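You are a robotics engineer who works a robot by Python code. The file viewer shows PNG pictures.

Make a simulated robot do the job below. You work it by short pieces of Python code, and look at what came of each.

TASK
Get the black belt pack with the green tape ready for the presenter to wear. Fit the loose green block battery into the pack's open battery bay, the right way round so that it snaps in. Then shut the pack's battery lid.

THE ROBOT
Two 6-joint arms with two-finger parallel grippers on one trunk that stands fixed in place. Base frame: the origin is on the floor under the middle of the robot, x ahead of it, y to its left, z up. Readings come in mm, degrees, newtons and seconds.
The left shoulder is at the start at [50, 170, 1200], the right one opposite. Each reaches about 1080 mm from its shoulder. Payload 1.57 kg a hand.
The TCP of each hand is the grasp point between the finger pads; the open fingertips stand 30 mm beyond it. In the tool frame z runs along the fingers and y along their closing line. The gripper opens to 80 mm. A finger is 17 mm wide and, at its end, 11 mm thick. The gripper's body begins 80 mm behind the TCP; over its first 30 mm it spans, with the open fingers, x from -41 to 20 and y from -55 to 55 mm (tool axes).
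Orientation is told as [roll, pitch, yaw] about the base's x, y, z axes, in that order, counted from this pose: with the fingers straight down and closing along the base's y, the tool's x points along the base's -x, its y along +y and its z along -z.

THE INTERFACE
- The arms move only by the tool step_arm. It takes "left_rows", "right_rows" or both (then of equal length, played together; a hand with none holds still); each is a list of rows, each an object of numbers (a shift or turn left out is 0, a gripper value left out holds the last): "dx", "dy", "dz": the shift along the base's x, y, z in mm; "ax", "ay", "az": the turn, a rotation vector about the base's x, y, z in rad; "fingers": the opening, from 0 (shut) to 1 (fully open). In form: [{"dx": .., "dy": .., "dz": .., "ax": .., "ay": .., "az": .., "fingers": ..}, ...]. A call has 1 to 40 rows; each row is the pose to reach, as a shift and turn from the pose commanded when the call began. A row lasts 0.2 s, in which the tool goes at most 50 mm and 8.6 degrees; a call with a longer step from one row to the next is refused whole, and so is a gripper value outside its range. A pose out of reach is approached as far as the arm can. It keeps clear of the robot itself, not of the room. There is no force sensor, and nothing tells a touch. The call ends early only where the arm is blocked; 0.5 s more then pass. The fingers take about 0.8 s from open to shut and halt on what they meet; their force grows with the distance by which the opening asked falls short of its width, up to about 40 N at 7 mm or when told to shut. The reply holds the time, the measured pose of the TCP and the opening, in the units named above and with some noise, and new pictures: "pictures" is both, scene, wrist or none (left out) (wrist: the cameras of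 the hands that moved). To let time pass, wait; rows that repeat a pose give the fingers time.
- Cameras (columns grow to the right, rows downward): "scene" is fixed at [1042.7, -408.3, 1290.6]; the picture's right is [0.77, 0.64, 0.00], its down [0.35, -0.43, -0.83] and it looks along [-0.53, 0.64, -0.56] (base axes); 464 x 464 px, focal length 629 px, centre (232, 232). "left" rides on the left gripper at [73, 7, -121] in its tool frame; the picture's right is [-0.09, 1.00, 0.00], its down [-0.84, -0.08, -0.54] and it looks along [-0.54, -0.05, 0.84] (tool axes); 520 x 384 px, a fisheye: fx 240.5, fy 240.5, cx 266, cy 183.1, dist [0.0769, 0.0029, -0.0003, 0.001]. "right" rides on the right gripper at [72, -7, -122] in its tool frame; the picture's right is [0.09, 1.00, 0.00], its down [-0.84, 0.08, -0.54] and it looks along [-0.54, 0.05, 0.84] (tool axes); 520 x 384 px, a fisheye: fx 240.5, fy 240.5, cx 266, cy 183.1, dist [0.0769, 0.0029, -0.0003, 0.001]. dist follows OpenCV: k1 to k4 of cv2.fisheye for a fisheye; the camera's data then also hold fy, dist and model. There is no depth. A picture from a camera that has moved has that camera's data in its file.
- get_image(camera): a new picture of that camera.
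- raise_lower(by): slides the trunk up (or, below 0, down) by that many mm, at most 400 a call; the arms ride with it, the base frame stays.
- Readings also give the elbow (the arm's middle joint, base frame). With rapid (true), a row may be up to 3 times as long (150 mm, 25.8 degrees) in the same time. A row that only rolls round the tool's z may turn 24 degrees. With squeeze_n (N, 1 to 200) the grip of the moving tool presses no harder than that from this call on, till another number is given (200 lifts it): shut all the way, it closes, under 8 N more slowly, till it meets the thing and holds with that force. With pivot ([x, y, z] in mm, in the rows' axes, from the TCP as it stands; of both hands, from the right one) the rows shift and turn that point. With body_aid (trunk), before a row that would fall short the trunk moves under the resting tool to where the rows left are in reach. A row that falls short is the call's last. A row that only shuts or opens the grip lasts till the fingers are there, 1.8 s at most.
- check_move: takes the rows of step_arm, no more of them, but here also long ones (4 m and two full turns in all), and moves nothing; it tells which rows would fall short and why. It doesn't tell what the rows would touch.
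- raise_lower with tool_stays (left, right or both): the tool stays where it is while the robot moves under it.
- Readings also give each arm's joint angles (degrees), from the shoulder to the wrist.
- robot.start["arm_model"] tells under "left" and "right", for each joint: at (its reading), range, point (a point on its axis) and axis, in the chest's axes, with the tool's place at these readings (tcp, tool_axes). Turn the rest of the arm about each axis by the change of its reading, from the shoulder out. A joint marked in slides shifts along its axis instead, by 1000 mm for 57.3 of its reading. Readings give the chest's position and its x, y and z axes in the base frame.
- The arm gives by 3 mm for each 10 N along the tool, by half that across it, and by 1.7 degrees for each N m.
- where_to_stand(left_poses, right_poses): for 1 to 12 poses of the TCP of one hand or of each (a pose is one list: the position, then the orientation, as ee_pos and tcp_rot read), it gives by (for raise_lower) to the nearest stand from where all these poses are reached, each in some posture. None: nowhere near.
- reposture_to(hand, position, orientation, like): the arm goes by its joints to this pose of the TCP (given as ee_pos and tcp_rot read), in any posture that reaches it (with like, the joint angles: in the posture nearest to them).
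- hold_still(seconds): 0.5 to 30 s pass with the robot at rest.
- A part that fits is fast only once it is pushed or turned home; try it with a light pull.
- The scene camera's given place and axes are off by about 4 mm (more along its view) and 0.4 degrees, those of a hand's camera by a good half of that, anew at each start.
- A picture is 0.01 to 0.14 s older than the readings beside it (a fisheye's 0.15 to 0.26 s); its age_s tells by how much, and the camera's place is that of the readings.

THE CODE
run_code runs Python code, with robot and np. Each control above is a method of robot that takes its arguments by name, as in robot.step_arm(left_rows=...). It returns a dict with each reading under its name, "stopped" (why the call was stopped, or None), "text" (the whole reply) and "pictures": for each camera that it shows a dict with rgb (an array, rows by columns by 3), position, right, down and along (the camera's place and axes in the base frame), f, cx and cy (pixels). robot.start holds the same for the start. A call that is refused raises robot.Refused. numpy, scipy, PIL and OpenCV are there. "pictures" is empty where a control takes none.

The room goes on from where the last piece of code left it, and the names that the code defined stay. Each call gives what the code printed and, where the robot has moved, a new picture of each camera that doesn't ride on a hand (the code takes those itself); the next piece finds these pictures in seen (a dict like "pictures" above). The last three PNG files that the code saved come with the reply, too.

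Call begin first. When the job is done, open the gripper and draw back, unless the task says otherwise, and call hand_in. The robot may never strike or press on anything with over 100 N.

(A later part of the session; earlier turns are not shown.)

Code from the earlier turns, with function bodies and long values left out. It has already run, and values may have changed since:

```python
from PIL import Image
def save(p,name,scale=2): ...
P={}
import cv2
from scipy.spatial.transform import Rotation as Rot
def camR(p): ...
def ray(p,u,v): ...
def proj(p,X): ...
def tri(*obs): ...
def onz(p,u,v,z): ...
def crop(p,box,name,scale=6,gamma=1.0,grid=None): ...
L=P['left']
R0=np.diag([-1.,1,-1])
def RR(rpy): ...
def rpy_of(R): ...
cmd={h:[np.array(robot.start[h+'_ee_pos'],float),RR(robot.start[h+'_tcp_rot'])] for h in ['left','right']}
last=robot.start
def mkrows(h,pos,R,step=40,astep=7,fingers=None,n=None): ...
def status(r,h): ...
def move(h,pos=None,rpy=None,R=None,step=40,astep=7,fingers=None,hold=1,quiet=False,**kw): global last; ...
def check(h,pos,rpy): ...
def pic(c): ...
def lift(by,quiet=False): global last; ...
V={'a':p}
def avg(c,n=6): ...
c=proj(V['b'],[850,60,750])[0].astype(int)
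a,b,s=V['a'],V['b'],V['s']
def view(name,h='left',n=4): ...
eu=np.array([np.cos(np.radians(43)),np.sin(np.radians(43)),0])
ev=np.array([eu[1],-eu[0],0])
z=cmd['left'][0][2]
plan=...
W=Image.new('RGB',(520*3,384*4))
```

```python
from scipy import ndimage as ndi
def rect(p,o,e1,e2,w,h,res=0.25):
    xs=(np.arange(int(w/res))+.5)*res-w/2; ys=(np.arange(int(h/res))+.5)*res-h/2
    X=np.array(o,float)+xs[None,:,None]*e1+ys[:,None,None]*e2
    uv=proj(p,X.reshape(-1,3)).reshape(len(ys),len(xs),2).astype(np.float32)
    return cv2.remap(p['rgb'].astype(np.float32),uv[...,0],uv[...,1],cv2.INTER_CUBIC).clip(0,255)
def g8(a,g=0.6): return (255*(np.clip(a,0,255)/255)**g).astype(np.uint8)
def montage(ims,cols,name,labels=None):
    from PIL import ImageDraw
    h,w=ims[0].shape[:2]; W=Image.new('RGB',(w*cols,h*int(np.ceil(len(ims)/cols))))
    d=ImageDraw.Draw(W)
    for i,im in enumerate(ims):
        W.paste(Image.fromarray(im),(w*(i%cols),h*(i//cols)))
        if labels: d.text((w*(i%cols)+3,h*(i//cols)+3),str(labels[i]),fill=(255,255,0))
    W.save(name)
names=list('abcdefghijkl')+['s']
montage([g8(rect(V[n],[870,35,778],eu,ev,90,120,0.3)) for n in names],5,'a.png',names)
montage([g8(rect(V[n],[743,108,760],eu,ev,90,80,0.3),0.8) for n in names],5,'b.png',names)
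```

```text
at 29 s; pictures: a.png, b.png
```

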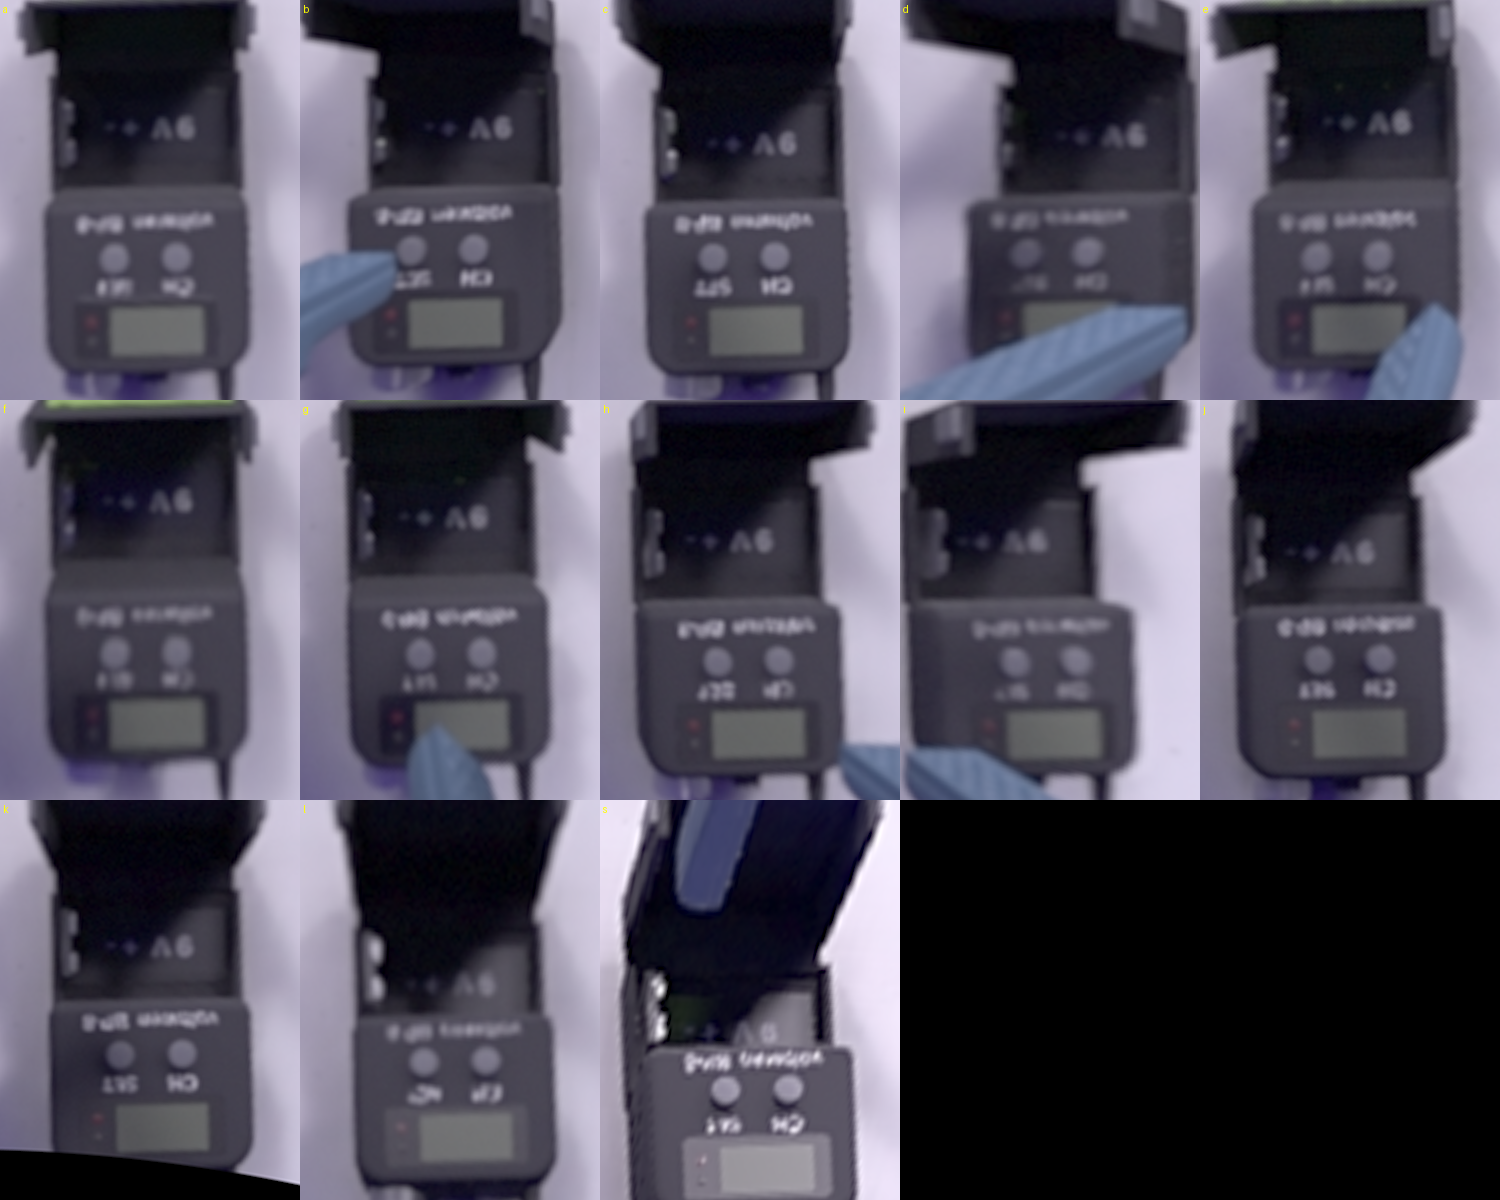

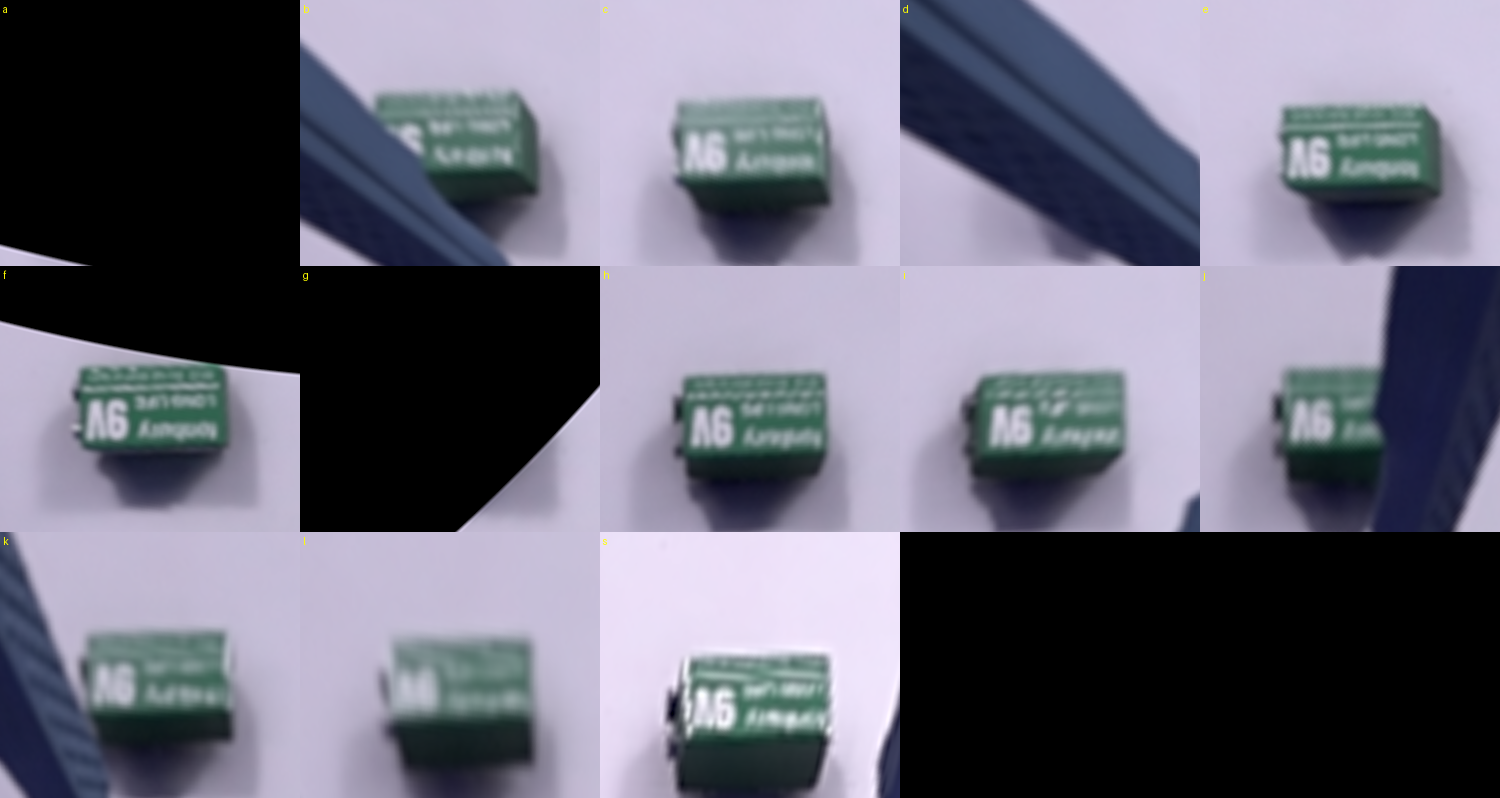

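```python
from scipy.optimize import least_squares
res=0.3
def gray(a): return (np.clip(a,1,255).mean(2)**0.6).astype(np.float32)
def match(p,o,tmpl,w=40,h=40):
    g=gray(rect(p,o,eu,ev,w,h,res)); m=cv2.matchTemplate(g,tmpl,cv2.TM_CCOEFF_NORMED)
    _,sc,_,(x,y)=cv2.minMaxLoc(m)
    dx=dy=0
    if 0<x<m.shape[1]-1: dx=.5*(m[y,x-1]-m[y,x+1])/(m[y,x-1]-2*m[y,x]+m[y,x+1])
    if 0<y<m.shape[0]-1: dy=.5*(m[y-1,x]-m[y+1,x])/(m[y-1,x]-2*m[y,x]+m[y+1,x])
    X=np.array(o,float)+eu*((x+dx+tmpl.shape[1]/2)*res-w/2)+ev*((y+dy+tmpl.shape[0]/2)*res-h/2)
    return proj(p,X)[0],sc
def pk(x,y): return np.array([870,35,778.])+eu*(x*.3-45)+ev*(y*.3-60)
feat={'btn1':('c',pk(113,258),13.2,13.2),'btn2':('c',pk(175,257),13.2,13.2),'disp':('c',pk(156,330),34.2,19.2),
      'bat':('h',np.array([743,108,760.])+eu*(112*.3-45)+ev*(161*.3-40),15,15)}
o=onz(V['c'],*proj(V['c'],pk(175,146))[0],757); feat['floor']=('c',o,18,12)
obs=[]
for f,(ref,o,w,h) in feat.items():
    t=gray(rect(V[ref],o,eu,ev,w,h,res))
    for n in names:
        m=(26 if n=='s' else 14)
        oo=o+(ev*8 if n=='s' else 0)
        uv,sc=match(V[n],oo,t,w+(14 if n=='s' else m),h+m)
        if sc>0.78: obs.append((f,n,uv))
        print(f,n,uv.round(1),round(sc,2),end=' | ')
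    print()
```

```text
btn1 a [249.5 118.1] 0.93 | btn1 b [321.6 134.7] 0.81 | btn1 c [287.3  78.5] 1.0 | btn1 d [305.4 185.6] 0.96 | btn1 e [284.7 157.8] 0.93 | btn1 f [264.1 182.5] 0.9 | btn1 g [214.  129.9] 0.96 | btn1 h [224.7 107.4] 0.94 | btn1 i [238.8 177.7] 0.95 | btn1 j [229.4  91.6] 0.95 | btn1 k [266.9  39.9] 0.96 | btn1 l [272.8 141.2] 0.94 | btn1 s [373.6 419.7] 0.92 | 
btn2 a [269.3 116.2] 0.97 | btn2 b [321.5 113.2] 0.98 | btn2 c [285.4  55.5] 1.0 | btn2 d [305.  169.8] 0.96 | btn2 e [298.9 144. ] 0.96 | btn2 f [282.8 180.9] 0.89 | btn2 g [230.7 142.3] 0.96 | btn2 h [228.3 127.8] 0.97 | btn2 i [241.8 193. ] 0.95 | btn2 j [216.2 108.6] 0.96 | btn2 k [243.2  42.7] 0.99 | btn2 l [252.1 143.4] 0.96 | btn2 s [391.9 418.4] 0.92 | 
disp a [265.  138.1] 0.97 | disp b [348.2 118.7] 0.98 | disp c [313.3  61. ] 1.0 | disp d [328.  172.5] 0.48 | disp e [304.9 167.3] 0.61 | disp f [278.1 198.7] 0.98 | disp g [211.7 154.4] 0.78 | disp h [202.9 123.6] 0.97 | disp i [219.9 189.2] 0.98 | disp j [200.3  86.4] 0.92 | disp k [247.6  13.7] 0.98 | disp l [256.3 119.2] 0.96 | disp s [391.7 437.8] 0.93 | 
bat a [175.2 -40.9] 0.0 | bat b [165.8 183.9] 0.43 | bat c [142.  140.6] 0.98 | bat d [189.9 222.4] 0.01 | bat e [135.2  90. ] 0.98 | bat f [194.3  25.6] 0.99 | bat g [288.5 -50.8] 0.0 | bat h [390.6  44.7] 1.0 | bat i [386.2 118.4] 0.99 | bat j [372.4 155.1] 0.98 | bat k [320.4 185.5] 0.97 | bat l [315.7 240.1] 0.85 | bat s [303.4 330.4] 0.92 | 
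floor a [264.3  75.5] 0.99 | floor b [275.3 110.2] 0.99 | floor c [243.3  59.5] 1.0 | floor d [268.4 162.9] 0.98 | floor e [268.6 112.8] 0.97 | floor f [278.2 139.2] 0.98 | floor g [255.5 105.9] 0.99 | floor h [267.7 114.7] 0.99 | floor i [275.3 177.2] 0.98 | floor j [250.4 123.8] 0.99 | floor k [251.7  81.7] 0.99 | floor l [258.6 164.8] 0.95 | floor s [378.1 406.1] 0.87 |
at 29 s; pictures: none, as the robot has not moved
```

```python
def corr(p,x):
    q=dict(p); Rm=camR(p); Rn=Rm@Rot.from_rotvec(np.radians(x[3:6])).as_matrix()
    q['position']=np.array(p['position'])+Rm@x[:3]; q['right'],q['down'],q['along']=Rn.T
    return q
obs=[o for o in obs if not(o[0]=='disp' and o[1]=='g')]
fn=list(feat); ln=[n for n in names if n!='s']
def resid(x):
    xl,xs=x[:6],x[6:12]; F=x[12:12+3*len(fn)].reshape(-1,3); D=x[12+3*len(fn):].reshape(-1,6)
    r=[]
    for f,n,uv in obs:
        q=corr(V[n],xs) if n=='s' else corr(corr(V[n],D[ln.index(n)]),xl)
        r+=list((proj(q,F[fn.index(f)])[0]-uv)/0.3)
    r+=list(xl/[2,2,2,.25,.25,.25])+list(xs/[4,4,6,.4,.4,.4])+list((D/[.5,.5,.5,.08,.08,.08]).ravel())
    return np.array(r)
x0=np.r_[np.zeros(12),np.array([feat[f][1] for f in fn]).ravel(),np.zeros(6*len(ln))]
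sol=least_squares(resid,x0); x=sol.x
cov=np.linalg.inv(sol.jac.T@sol.jac); sd=np.sqrt(np.diag(cov))
print('left',x[:6].round(2),sd[:6].round(2)); print('scene',x[6:12].round(2),sd[6:12].round(2))
for i,f in enumerate(fn): print(f,x[12+3*i:15+3*i].round(1),sd[12+3*i:15+3*i].round(1))
print(x[12+3*len(fn):].reshape(-1,6).round(2)); print('rms px',0.3*np.sqrt(np.mean(sol.fun[:2*len(obs)]**2)))
XL=x[:6].copy();XS=x[6:12].copy();DV=dict(zip(ln,x[12+3*len(fn):].reshape(-1,6)))
```

```text
left [ 0.72 -1.71 -1.14 -0.    0.14 -0.3 ] [0.52 1.16 1.64 0.13 0.13 0.15]
scene [-2.56 -1.44  6.22  0.01 -0.09  0.09] [2.9  3.06 3.07 0.21 0.2  0.27]
btn1 [875.3  15.1 772.2] [0.2 0.2 2.2]
btn2 [889.1  28.4 772.3] [0.2 0.2 2.2]
disp [900.1   7.6 771.2] [0.3 0.3 2.2]
bat [736.   95.5 755.6] [0.6 0.5 2.3]
floor [863.   53.7 748.8] [0.2 0.2 2.3]
[[ 0.36  0.31  0.19 -0.04  0.04  0.01]
 [ 0.48 -1.24 -0.26  0.11  0.05 -0.  ]
 [-0.34 -0.28  0.53  0.01  0.01 -0.01]
 [-0.13  0.4   0.1  -0.04 -0.01  0.01]
 [-0.39 -0.23 -0.48  0.04 -0.05 -0.06]
 [-0.08  0.22  0.04 -0.03 -0.01  0.01]
 [-0.87  0.39 -0.03 -0.04 -0.09 -0.03]
 [ 0.39  0.39 -0.19 -0.02  0.05  0.01]
 [ 0.02 -0.47 -0.25  0.05  0.01 -0.01]
 [ 0.    0.17  0.51 -0.02 -0.01 -0.01]
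 [ 0.14  0.21 -0.22 -0.02  0.01  0.01]
 [ 0.48  0.02 -0.02 -0.02  0.03  0.04]]
rms px 0.13018878770836248
at 29 s; pictures: none, as the robot has not moved
```

```python
from PIL import ImageDraw
def C(n):
    p=V[n]
    if p.get('model')!='fisheye': return corr(p,XS)
    if n in DV: p=corr(p,DV[n])
    return corr(p,XL)
def overlay(p,box,name,lines=(),pts=(),scale=6,gamma=0.6,grid=10,ret=False):
    crop(p,box,name,scale,gamma,grid); im=Image.open(name).convert('RGB'); d=ImageDraw.Draw(im)
    f=lambda X:((proj(p,X)-box[:2]+.5)*scale)
    for ln_ in lines:
        col=(255,0,0)
        if isinstance(ln_,tuple): ln_,col=ln_
        ln_=np.array(ln_,float); X=np.concatenate([np.linspace(a,b,8) for a,b in zip(ln_[:-1],ln_[1:])])
        d.line([tuple(q) for q in f(X)],fill=col,width=1)
    for X in pts:
        x,y=f(X)[0]; d.ellipse([x-3,y-3,x+3,y+3],outline=(0,255,255))
    im.save(name)
    if ret: return np.array(im)
def movew(h,W,R,step=35,astep=6,hold=2,fingers=None,dry=False,**kw):
    "move by wrist centre (xy only) and orientation"
    global last
    p0,R_=cmd[h]; W0=p0-220*R_[:,2]; W=np.array([W[0],W[1],W0[2]])
    rv=Rot.from_matrix(R@R_.T).as_rotvec(); ang=np.linalg.norm(rv)
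    tilt=np.arccos(np.clip(R[:,2]@R_[:,2],-1,1))
    n=int(max(1,np.ceil((np.linalg.norm(W-W0)+220*tilt*1.3)/step),np.ceil(np.degrees(ang)/astep)))
    rows=[]
    for i in range(1,n+1):
        s=i/n; Rs=Rot.from_rotvec(rv*s).as_matrix()@R_; d=W0+(W-W0)*s+220*Rs[:,2]-p0
        row=dict(zip(['dx','dy','dz','ax','ay','az'],map(float,[*d,*(rv*s)])))
        if fingers is not None: row['fingers']=float(fingers)
        rows.append(row)
    rows+=[dict(rows[-1])]*hold
    if dry: print(robot.check_move(**{h+'_rows':rows})['text']); return
    r=robot.step_arm(**{h+'_rows':rows},**kw); last=r; cmd[h]=[W+220*R[:,2],R]; status(r,h)
    if r['stopped'] or 'out of reach' in r['text']:
        print(r['text']); cmd[h]=[np.array(r[h+'_ee_pos'],float),RR(r[h+'_tcp_rot'])]
    return r
def tiltR(yaw,th): # fingers lean toward the heading yaw
    return Rot.from_euler('z',yaw,degrees=True).as_matrix()@Rot.from_euler('y',-th,degrees=True).as_matrix()@R0
p=V['l']; pos=np.array(last['left_ee_pos']); R=RR(last['left_tcp_rot'])
print('nominal cam in tool',(R.T@(p['position']-pos)).round(2),(R.T@camR(p)).round(4))
def fing(pos,R,gap):
    out=[]
    for s in (-1,1):
        q=[[8.5,s*gap/2,-20],[8.5,s*gap/2,30],[-8.5,s*gap/2,30],[-8.5,s*gap/2,-20]]
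        out.append([pos+R@np.array(a) for a in q])
        q=[[8.5,s*gap/2,30],[8.5,s*(gap/2+11),30],[8.5,s*(gap/2+11),0]]
        out.append([pos+R@np.array(a) for a in q])
    return out
overlay(corr(p,XL),(160,120,380,230),'a.png',fing(pos,R,80.1),scale=6,gamma=1)
print(tiltR(-137,33)[:,2])
```

```text
nominal cam in tool [  72.77    7.21 -120.24] [[-9.320e-02 -8.351e-01 -5.422e-01]
 [ 9.957e-01 -7.840e-02 -5.040e-02]
 [-4.000e-04 -5.445e-01  8.387e-01]]
[-0.39832377 -0.37144293 -0.83867057]
at 29 s; pictures: a.png
```

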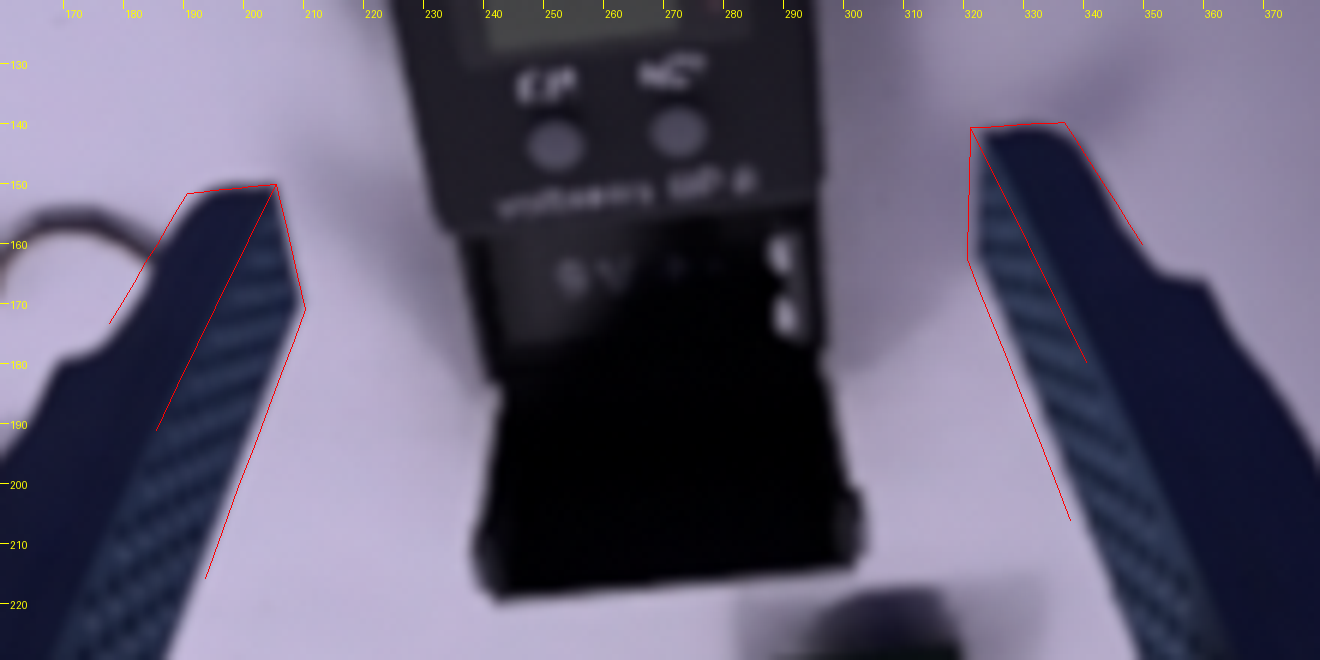

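```python
move('left',[800,200,z],[0,0,0],hold=3)
G={}
for f in [1,0.6,0.33,0.0]:
    r=move('left',fingers=f,hold=5); q=avg('left',4); G[f]=(q,r['left_finger_gap'],np.array(r['left_ee_pos']),RR(r['left_tcp_rot']))
ims=[overlay(corr(q,XL),(170,120,360,210),'t.png',fing(pos,R,g),scale=4,gamma=1,ret=True) for q,g,pos,R in G.values()]
montage(ims,2,'a.png')
```

```text
left t 33.4 pos [800.0, 202.3, 857.0] rot [-0.4, -0.2, 0.0] gap 80.1 err [ 0.   2.3 -0.7] stopped None
left t 34.7 pos [800.1, 202.1, 857.0] rot [-0.4, -0.2, 0.1] gap 80.1 err [ 0.1  2.1 -0.7] stopped None
left t 36.7 pos [800.5, 201.0, 858.1] rot [-0.4, -0.1, 0.1] gap 48.0 err [0.5 1.  0.4] stopped None
left t 38.5 pos [800.7, 201.2, 858.1] rot [-0.4, -0.1, 0.1] gap 25.8 err [0.7 1.2 0.4] stopped None
left t 40.3 pos [800.6, 200.8, 858.1] rot [0.0, -0.1, 0.1] gap 0.0 err [0.6 0.8 0.4] stopped None
at 40 s; pictures: scene, t.png, a.png
```

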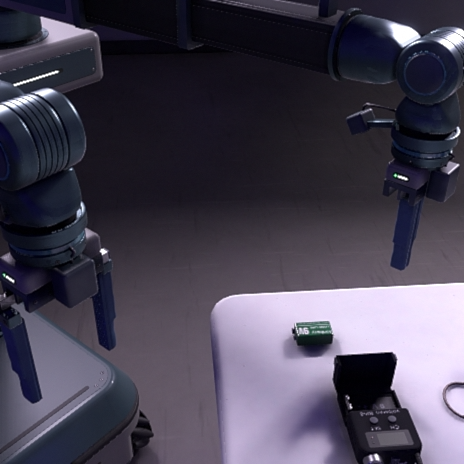

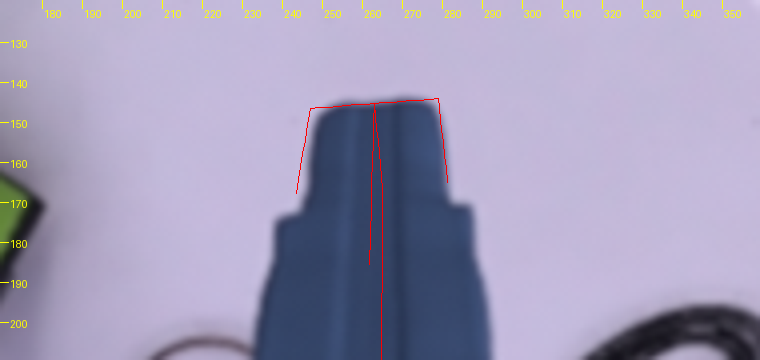

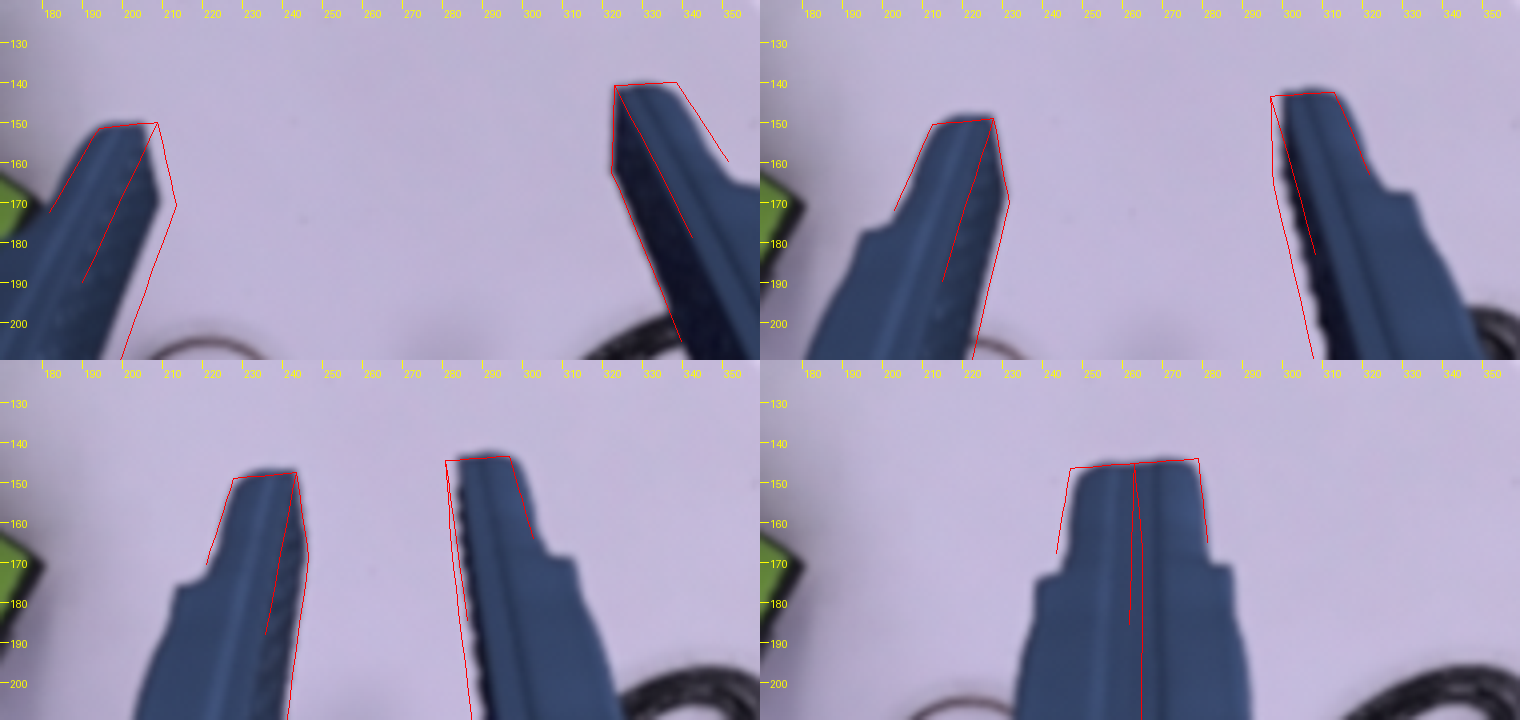

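```python
r=robot.get_image(camera='left'); print(r.keys()); print(r['text'])
p0=P['left']; 
Ms=[];ts=[]
for q,g,pos,R in list(G.values())+[(P['left'],0,np.array(robot.start['left_ee_pos']),RR(robot.start['left_tcp_rot']))]:
    ts.append(R.T@(q['position']-pos)); Ms.append(R.T@camR(q))
print(np.round(ts,1)); print(np.mean(Ms,0).round(4))
ML=Rot.from_matrix(Ms).mean().as_matrix(); TL=np.array([72.7,6.6,-121.0])
def toolcam(p,x=None):
    q=dict(p); q['position']=TL.copy(); q['right'],q['down'],q['along']=ML.T
    return corr(q,XL if x is None else x)
ex,ey,ez=np.eye(3)
ims=[]
for q,g,pos,R in G.values():
    im=rect(toolcam(q),[8.5,0,10],ey,-ez,130,60,0.1); ims.append(g8(im,1))
    gg=im.mean(2); 
    row=gg[int((40-15)/.1)-10:int((40-15)/.1)+10].mean(0); th=(row.max()*0.97+70)/2
    idx=np.where(row<th)[0]; idx=idx[idx>50]
    cols=[gg[:,int((65+s*(g/2+4))/.1)-10:int((65+s*(g/2+4))/.1)+10].mean(1) for s in (-1,1)]
    print(g,'outer',round(idx[0]*.1-65+g/2,2),round(idx[-1]*.1-65-g/2,2),'tip',[round(40-np.where(c<(c[0]+c[200])/2)[0][0]*.1,1) for c in cols])
montage([i[::2,::2].copy() for i in ims],2,'a.png')
```

```text
dict_keys(['stopped', 'text', 'taken', 'pictures'])
taken
[[  73.1    5.3 -122.7]
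 [  73.6    7.3 -121.6]
 [  73.4    7.4 -121.7]
 [  73.2    7.1 -121.7]
 [  72.1    8.3 -121.7]]
[[-9.190e-02 -8.372e-01 -5.390e-01]
 [ 9.958e-01 -7.750e-02 -4.950e-02]
 [-3.000e-04 -5.413e-01  8.409e-01]]
80.1 outer -19.85 10.55 tip [np.float64(31.3), np.float64(30.1)]
48.0 outer -35.9 10.9 tip [np.float64(31.1), np.float64(30.4)]
25.8 outer -47.0 11.3 tip [np.float64(30.8), np.float64(30.5)]
0.0 outer -59.9 10.5 tip [np.float64(31.1), np.float64(31.0)]
at 40 s; pictures: a.png
```

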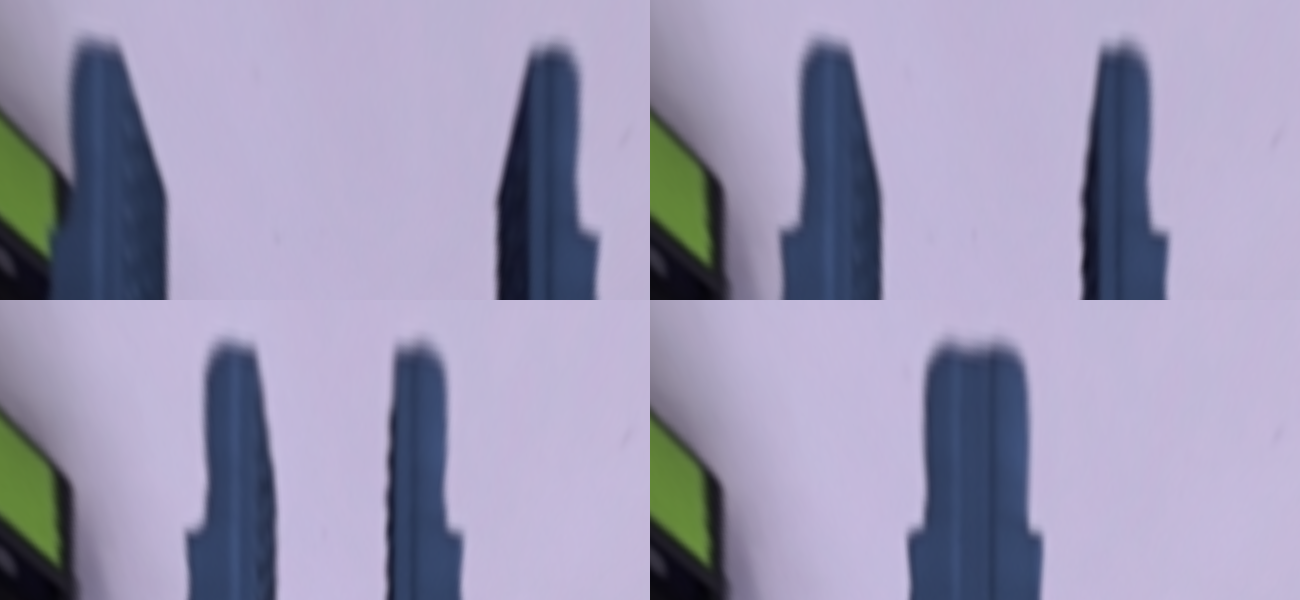

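```python
B0=np.array([857.3,48.4,0])
move('left',[830,60,z],[0,0,-137],fingers=1,hold=1)
Rt=tiltR(-137,31); T=B0-eu*(25+64); W=T-220*Rt[:,2]
movew('left',W,Rt,dry=True)
movew('left',W,Rt)
lift(-50); view('m'); save({'rgb':g8(V['m']['rgb'],0.7)},'a.png')
```

```text
left t 44.7 pos [830.9, 60.6, 858.0] rot [-0.2, -0.3, -137.2] gap 79.2 err [0.9 0.6 0.3] stopped None
every row is in reach
left t 46.4 pos [792.1, -11.1, 889.3] rot [-0.1, -31.1, -136.8] gap 79.2 err [-0.1  1.2  0.2] stopped None
left t 47.6 pos [791.7, -11.1, 839.5] rot [-0.1, -31.1, -136.8] gap 79.2 err [-0.5  1.2  0.4] stopped None
right t 47.6 pos [634.4, -167.3, 808.5] rot [0.0, 0.1, 0.0] gap 80.2 err [ 1.1 -1.6 -0.3] stopped None
at 48 s; pictures: scene, a.png
```

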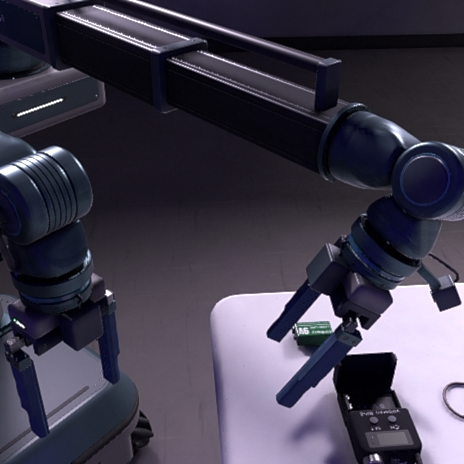

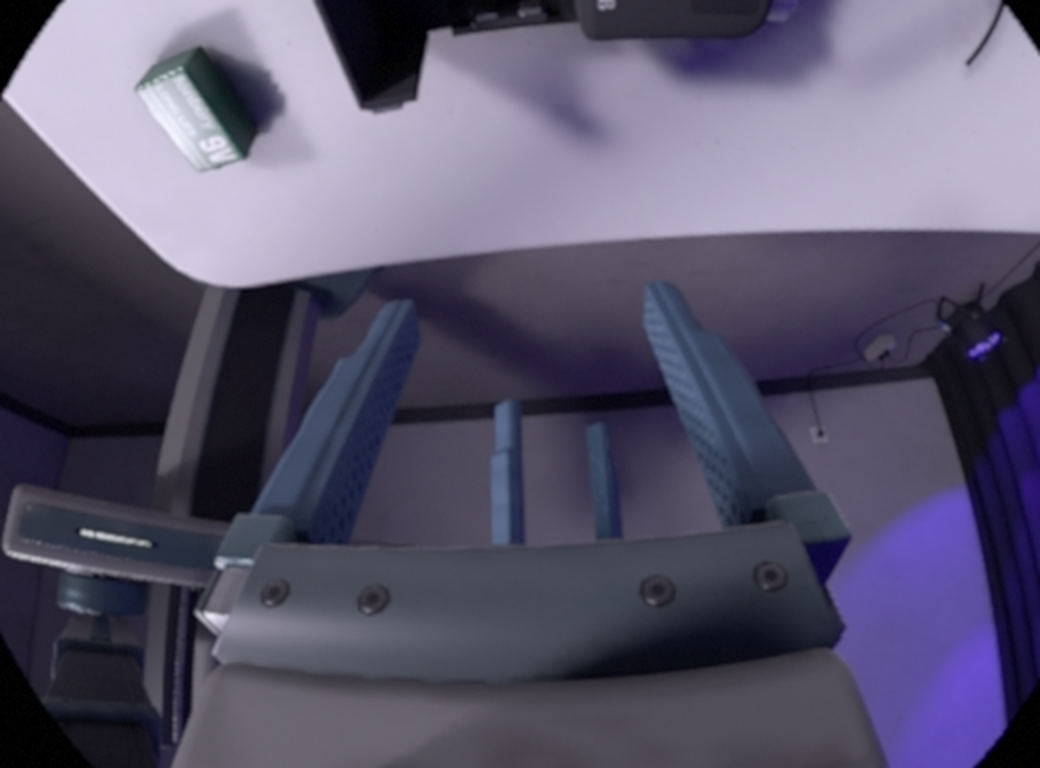

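```python
W=W+eu*15; movew('left',W,Rt)
lift(-40); view('n',n=10); save({'rgb':g8(V['n']['rgb'],0.7)},'a.png')
c=proj(C('n'),B0-25*eu+[0,0,757])[0].astype(int); print(c); crop(V['n'],(c[0]-70,max(0,c[1]-60),c[0]+70,c[1]+40),'b.png',8,0.5,10)
```

```text
left t 48.3 pos [802.2, -0.3, 839.5] rot [-0.1, -31.1, -136.9] gap 79.2 err [-1.   1.8  0.4] stopped None
left t 49.4 pos [803.5, -0.2, 799.6] rot [-0.1, -31.1, -136.8] gap 79.2 err [0.3 1.9 0.5] stopped None
right t 49.4 pos [633.1, -167.9, 767.4] rot [0.0, 0.1, 0.0] gap 80.2 err [-0.2 -2.2 -1.4] stopped None
[258  65]
at 49 s; pictures: scene, a.png, b.png
```

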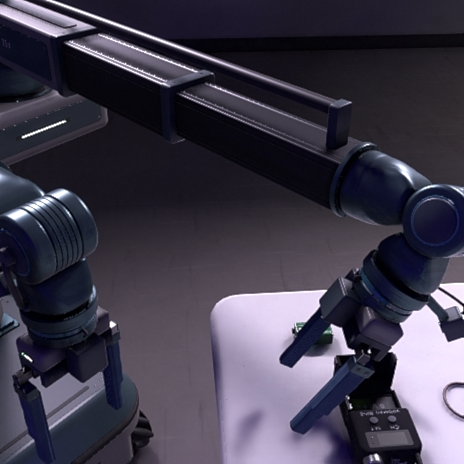

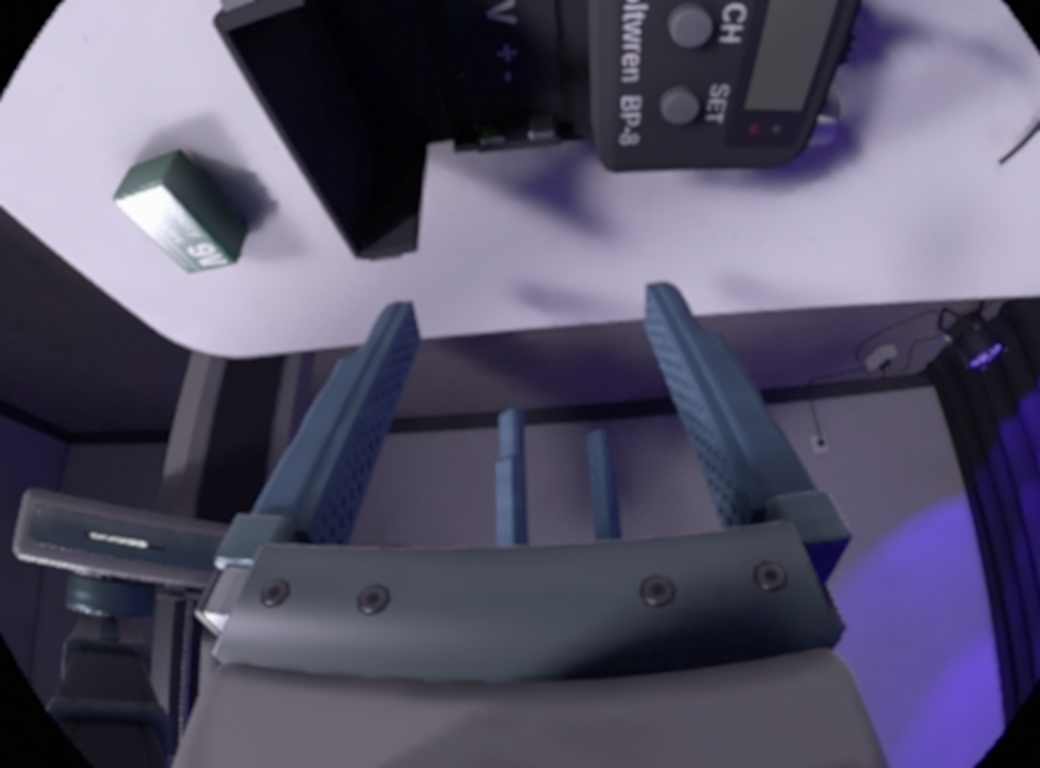

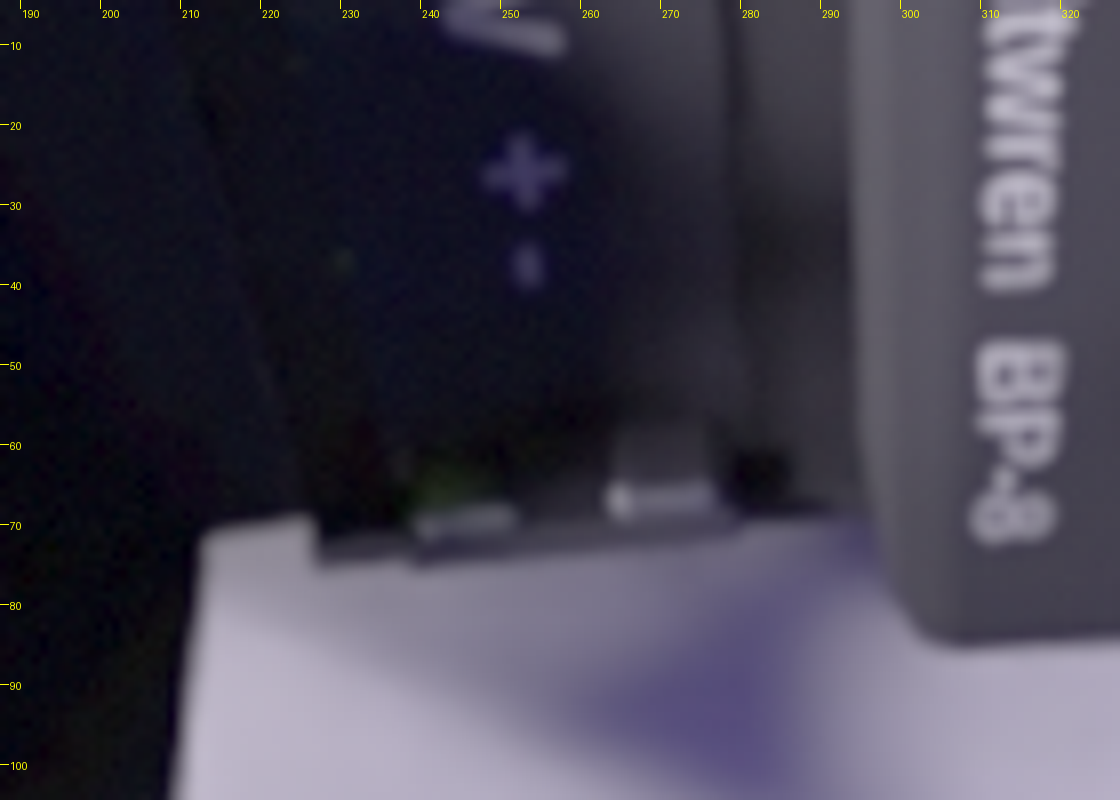

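```python
W=W+eu*28; movew('left',W,Rt)
view('o',n=12); save({'rgb':g8(V['o']['rgb'],0.7)},'a.png')
crop(V['o'],(180,20,320,140),'b.png',8,0.42,10)
```

```text
left t 50.2 pos [822.9, 18.0, 800.2] rot [-0.1, -31.1, -136.8] gap 79.2 err [-0.8  1.   1.1] stopped None
at 50 s; pictures: scene, a.png, b.png
```

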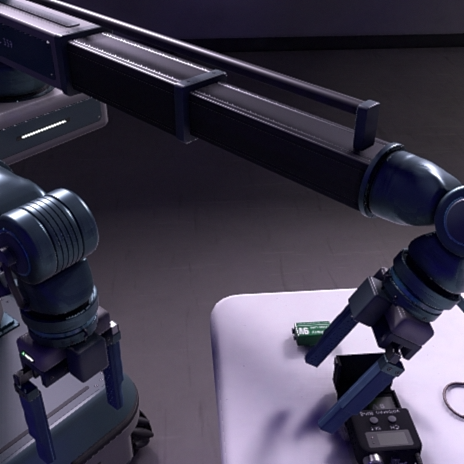

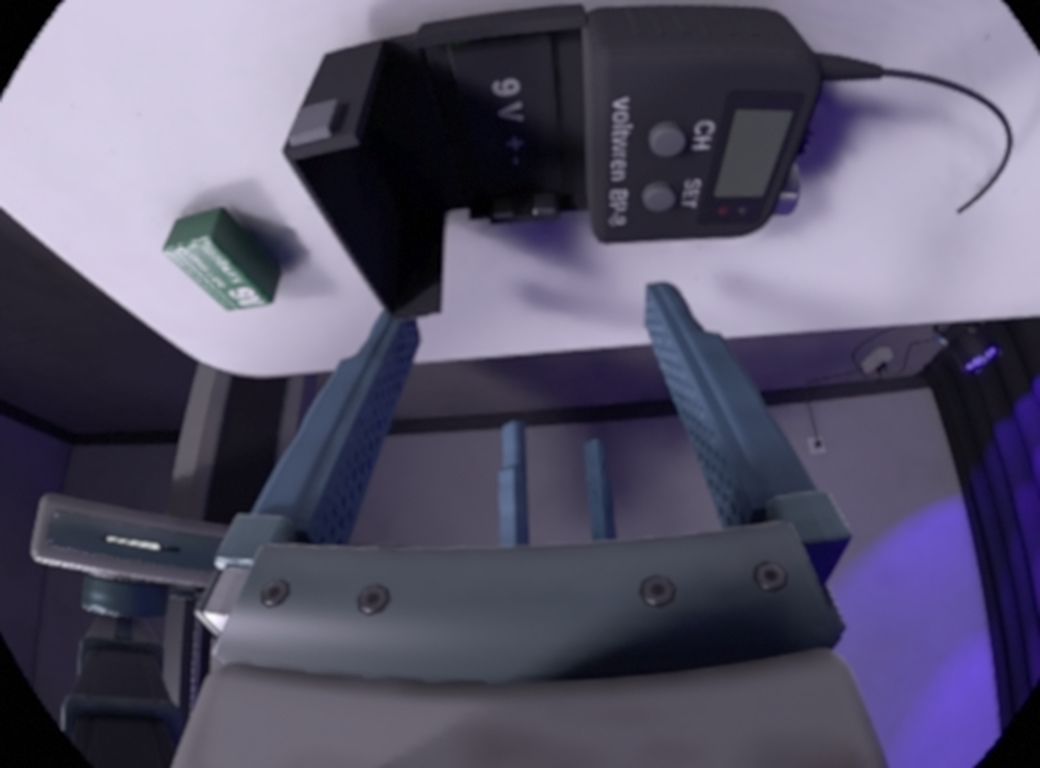

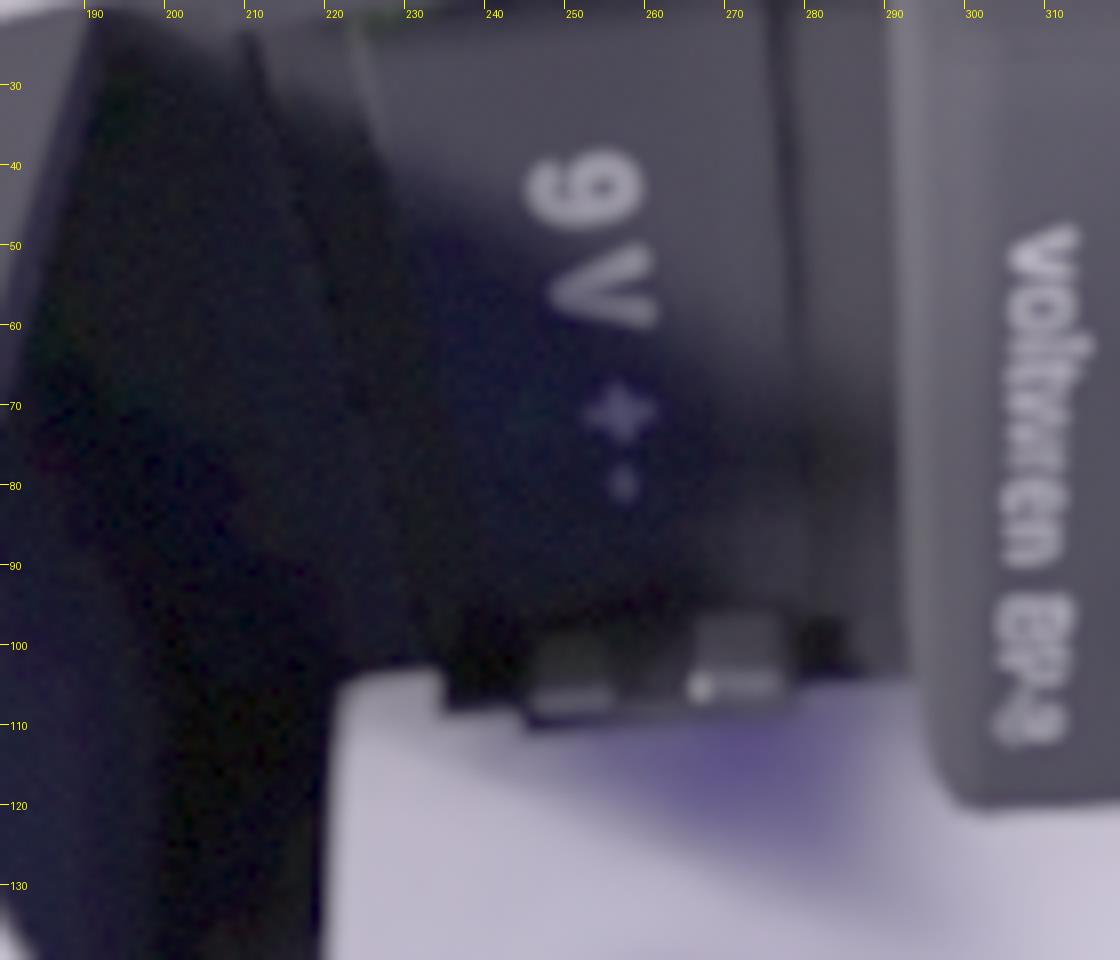

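```python
W=W-eu*28; movew('left',W,Rt); lift(90)
movew('left',B0-40*eu,RR([0,0,-137]),hold=0)
movew('left',B0-40*eu,RR([0,0,43]),astep=8,hold=0)
Rt2=tiltR(43,31); T=B0+eu*58; W=T-220*Rt2[:,2]
movew('left',W,Rt2)
lift(-80); view('p',n=12); save({'rgb':g8(V['p']['rgb'],0.6)},'a.png')
crop(V['p'],(200,0,360,140),'b.png',7,0.42,10)
```

```text
left t 51.1 pos [800.3, -1.6, 799.5] rot [-0.1, -31.0, -136.8] gap 79.2 err [-2.9  0.5  0.4] stopped None
left t 52.7 pos [802.4, -2.2, 889.0] rot [-0.1, -31.1, -136.8] gap 79.2 err [-0.8 -0.1 -0.1] stopped None
right t 52.7 pos [634.8, -167.7, 857.0] rot [0.0, 0.2, 0.0] gap 80.2 err [ 1.5 -2.  -1.8] stopped None
left t 54.5 pos [824.5, 22.1, 857.3] rot [0.2, -0.2, -136.9] gap 79.2 err [-3.5  1.  -0.4] stopped None
left t 59.5 pos [826.0, 20.8, 857.5] rot [0.3, 0.0, 43.1] gap 79.2 err [-2.  -0.3 -0.2] stopped None
left t 61.3 pos [897.1, 88.8, 889.2] rot [0.2, -31.2, 42.8] gap 79.2 err [-2.6  0.8  0.1] stopped None
left t 62.8 pos [897.0, 88.3, 810.9] rot [0.2, -31.2, 42.8] gap 79.2 err [-2.7  0.3  1.8] stopped None
right t 62.8 pos [634.3, -168.0, 777.8] rot [0.0, 0.1, 0.0] gap 80.2 err [ 1.  -2.3 -1. ] stopped None
at 63 s; pictures: scene, a.png, b.png
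```

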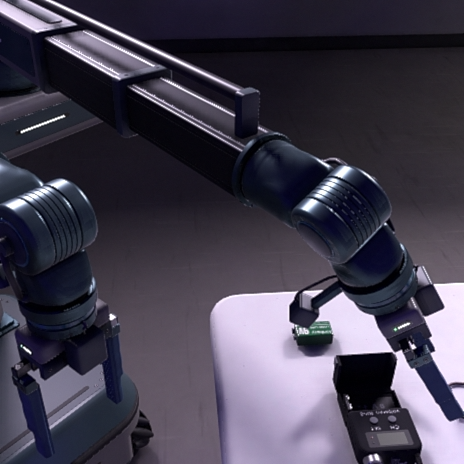

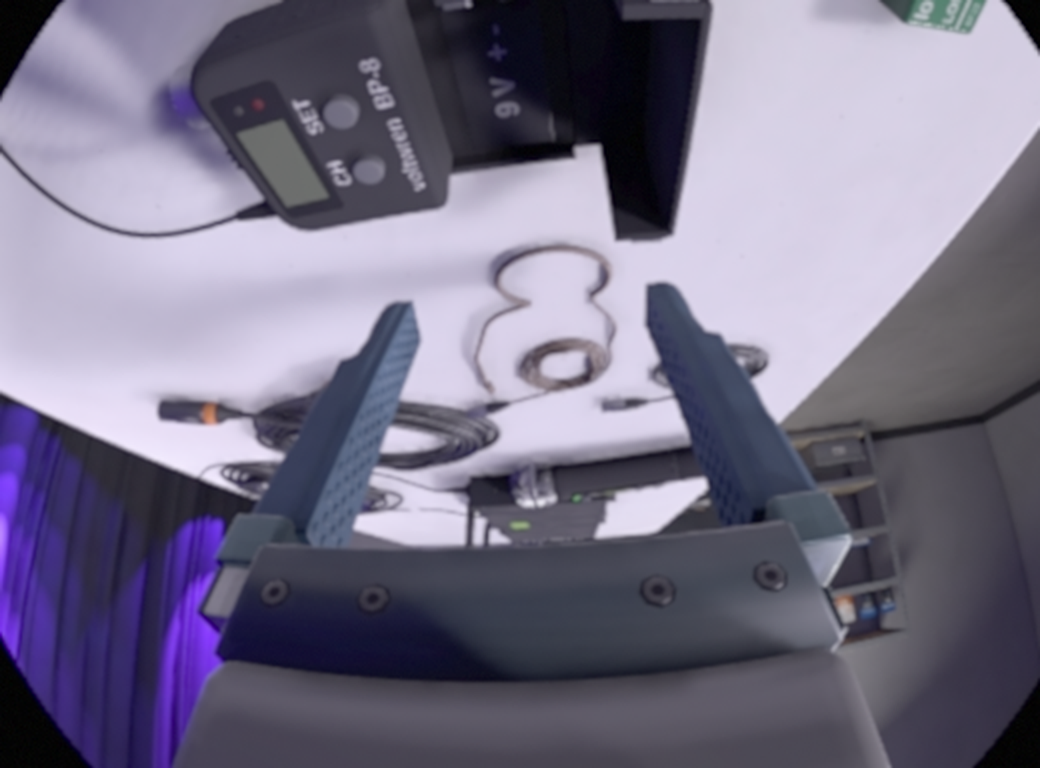

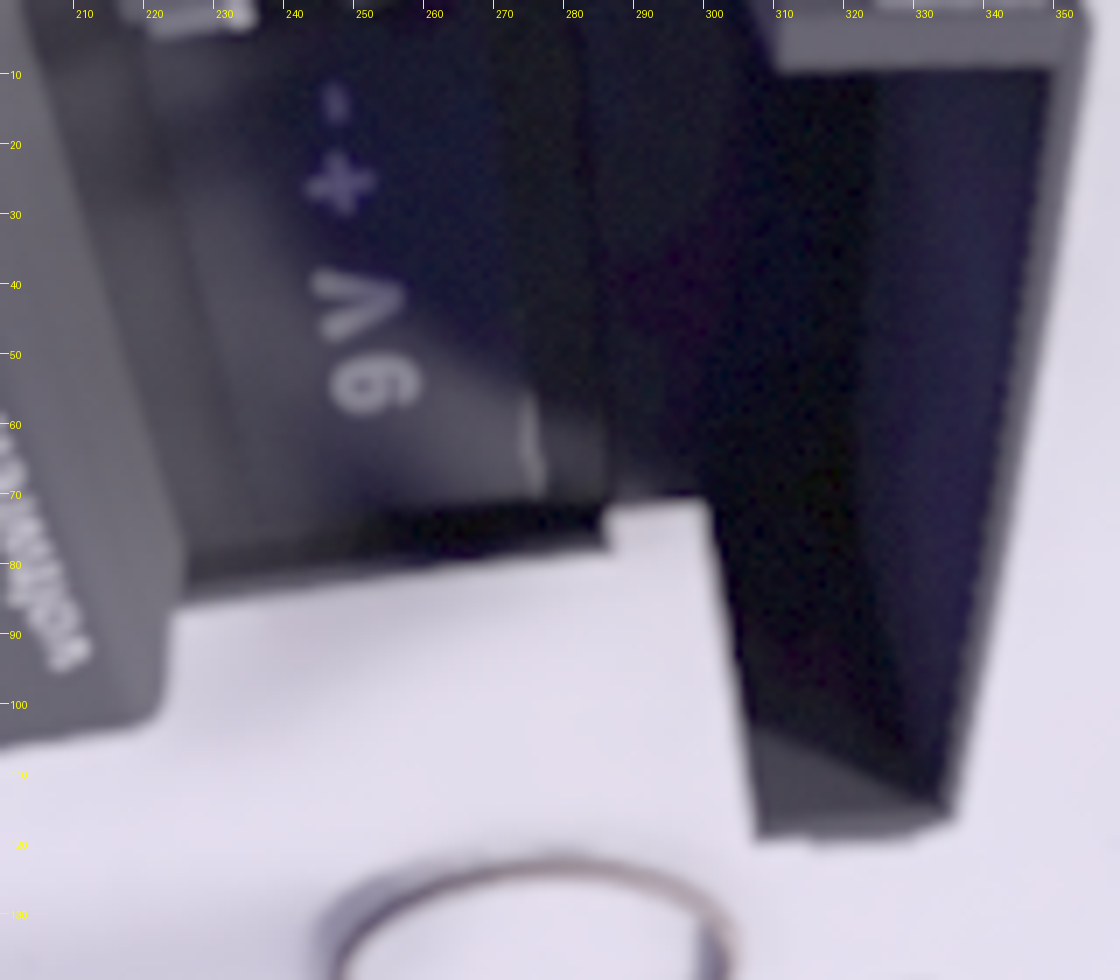

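```python
lift(22,True)
W=W-eu*40; movew('left',W,Rt2); view('q',n=10)
W=W-eu*50; movew('left',W,Rt2); view('r',n=10)
W=W-ev*121+eu*25; movew('left',W,Rt2); 
lift(-35); view('t',n=10)
crop(V['q'],(150,0,390,160),'a.png',5,0.5,10)
crop(V['r'],(150,50,390,210),'b.png',5,0.5,10)
c=proj(C('t'),[743,103,750])[0].astype(int); print(c); crop(V['t'],(c[0]-50,max(0,c[1]-50),c[0]+50,c[1]+50),'c.png',8,0.8,10)
```

```text
left t 64.4 pos [869.3, 60.7, 832.5] rot [0.2, -31.4, 42.8] gap 79.2 err [-1.2  0.   1.4] stopped None
left t 65.5 pos [831.2, 28.0, 831.0] rot [0.1, -31.2, 42.9] gap 79.2 err [-2.7  1.4 -0.1] stopped None
left t 67.0 pos [767.7, 132.3, 831.5] rot [0.1, -31.3, 42.8] gap 79.2 err [-2.   0.2  0.4] stopped None
left t 68.0 pos [766.5, 133.4, 797.3] rot [0.1, -31.1, 42.7] gap 79.2 err [-3.2  1.3  1.2] stopped None
right t 68.0 pos [634.0, -167.5, 764.6] rot [0.0, 0.1, 0.0] gap 80.2 err [ 0.7 -1.8 -1.2] stopped None
[246  79]
at 68 s; pictures: scene, a.png, b.png, c.png
```

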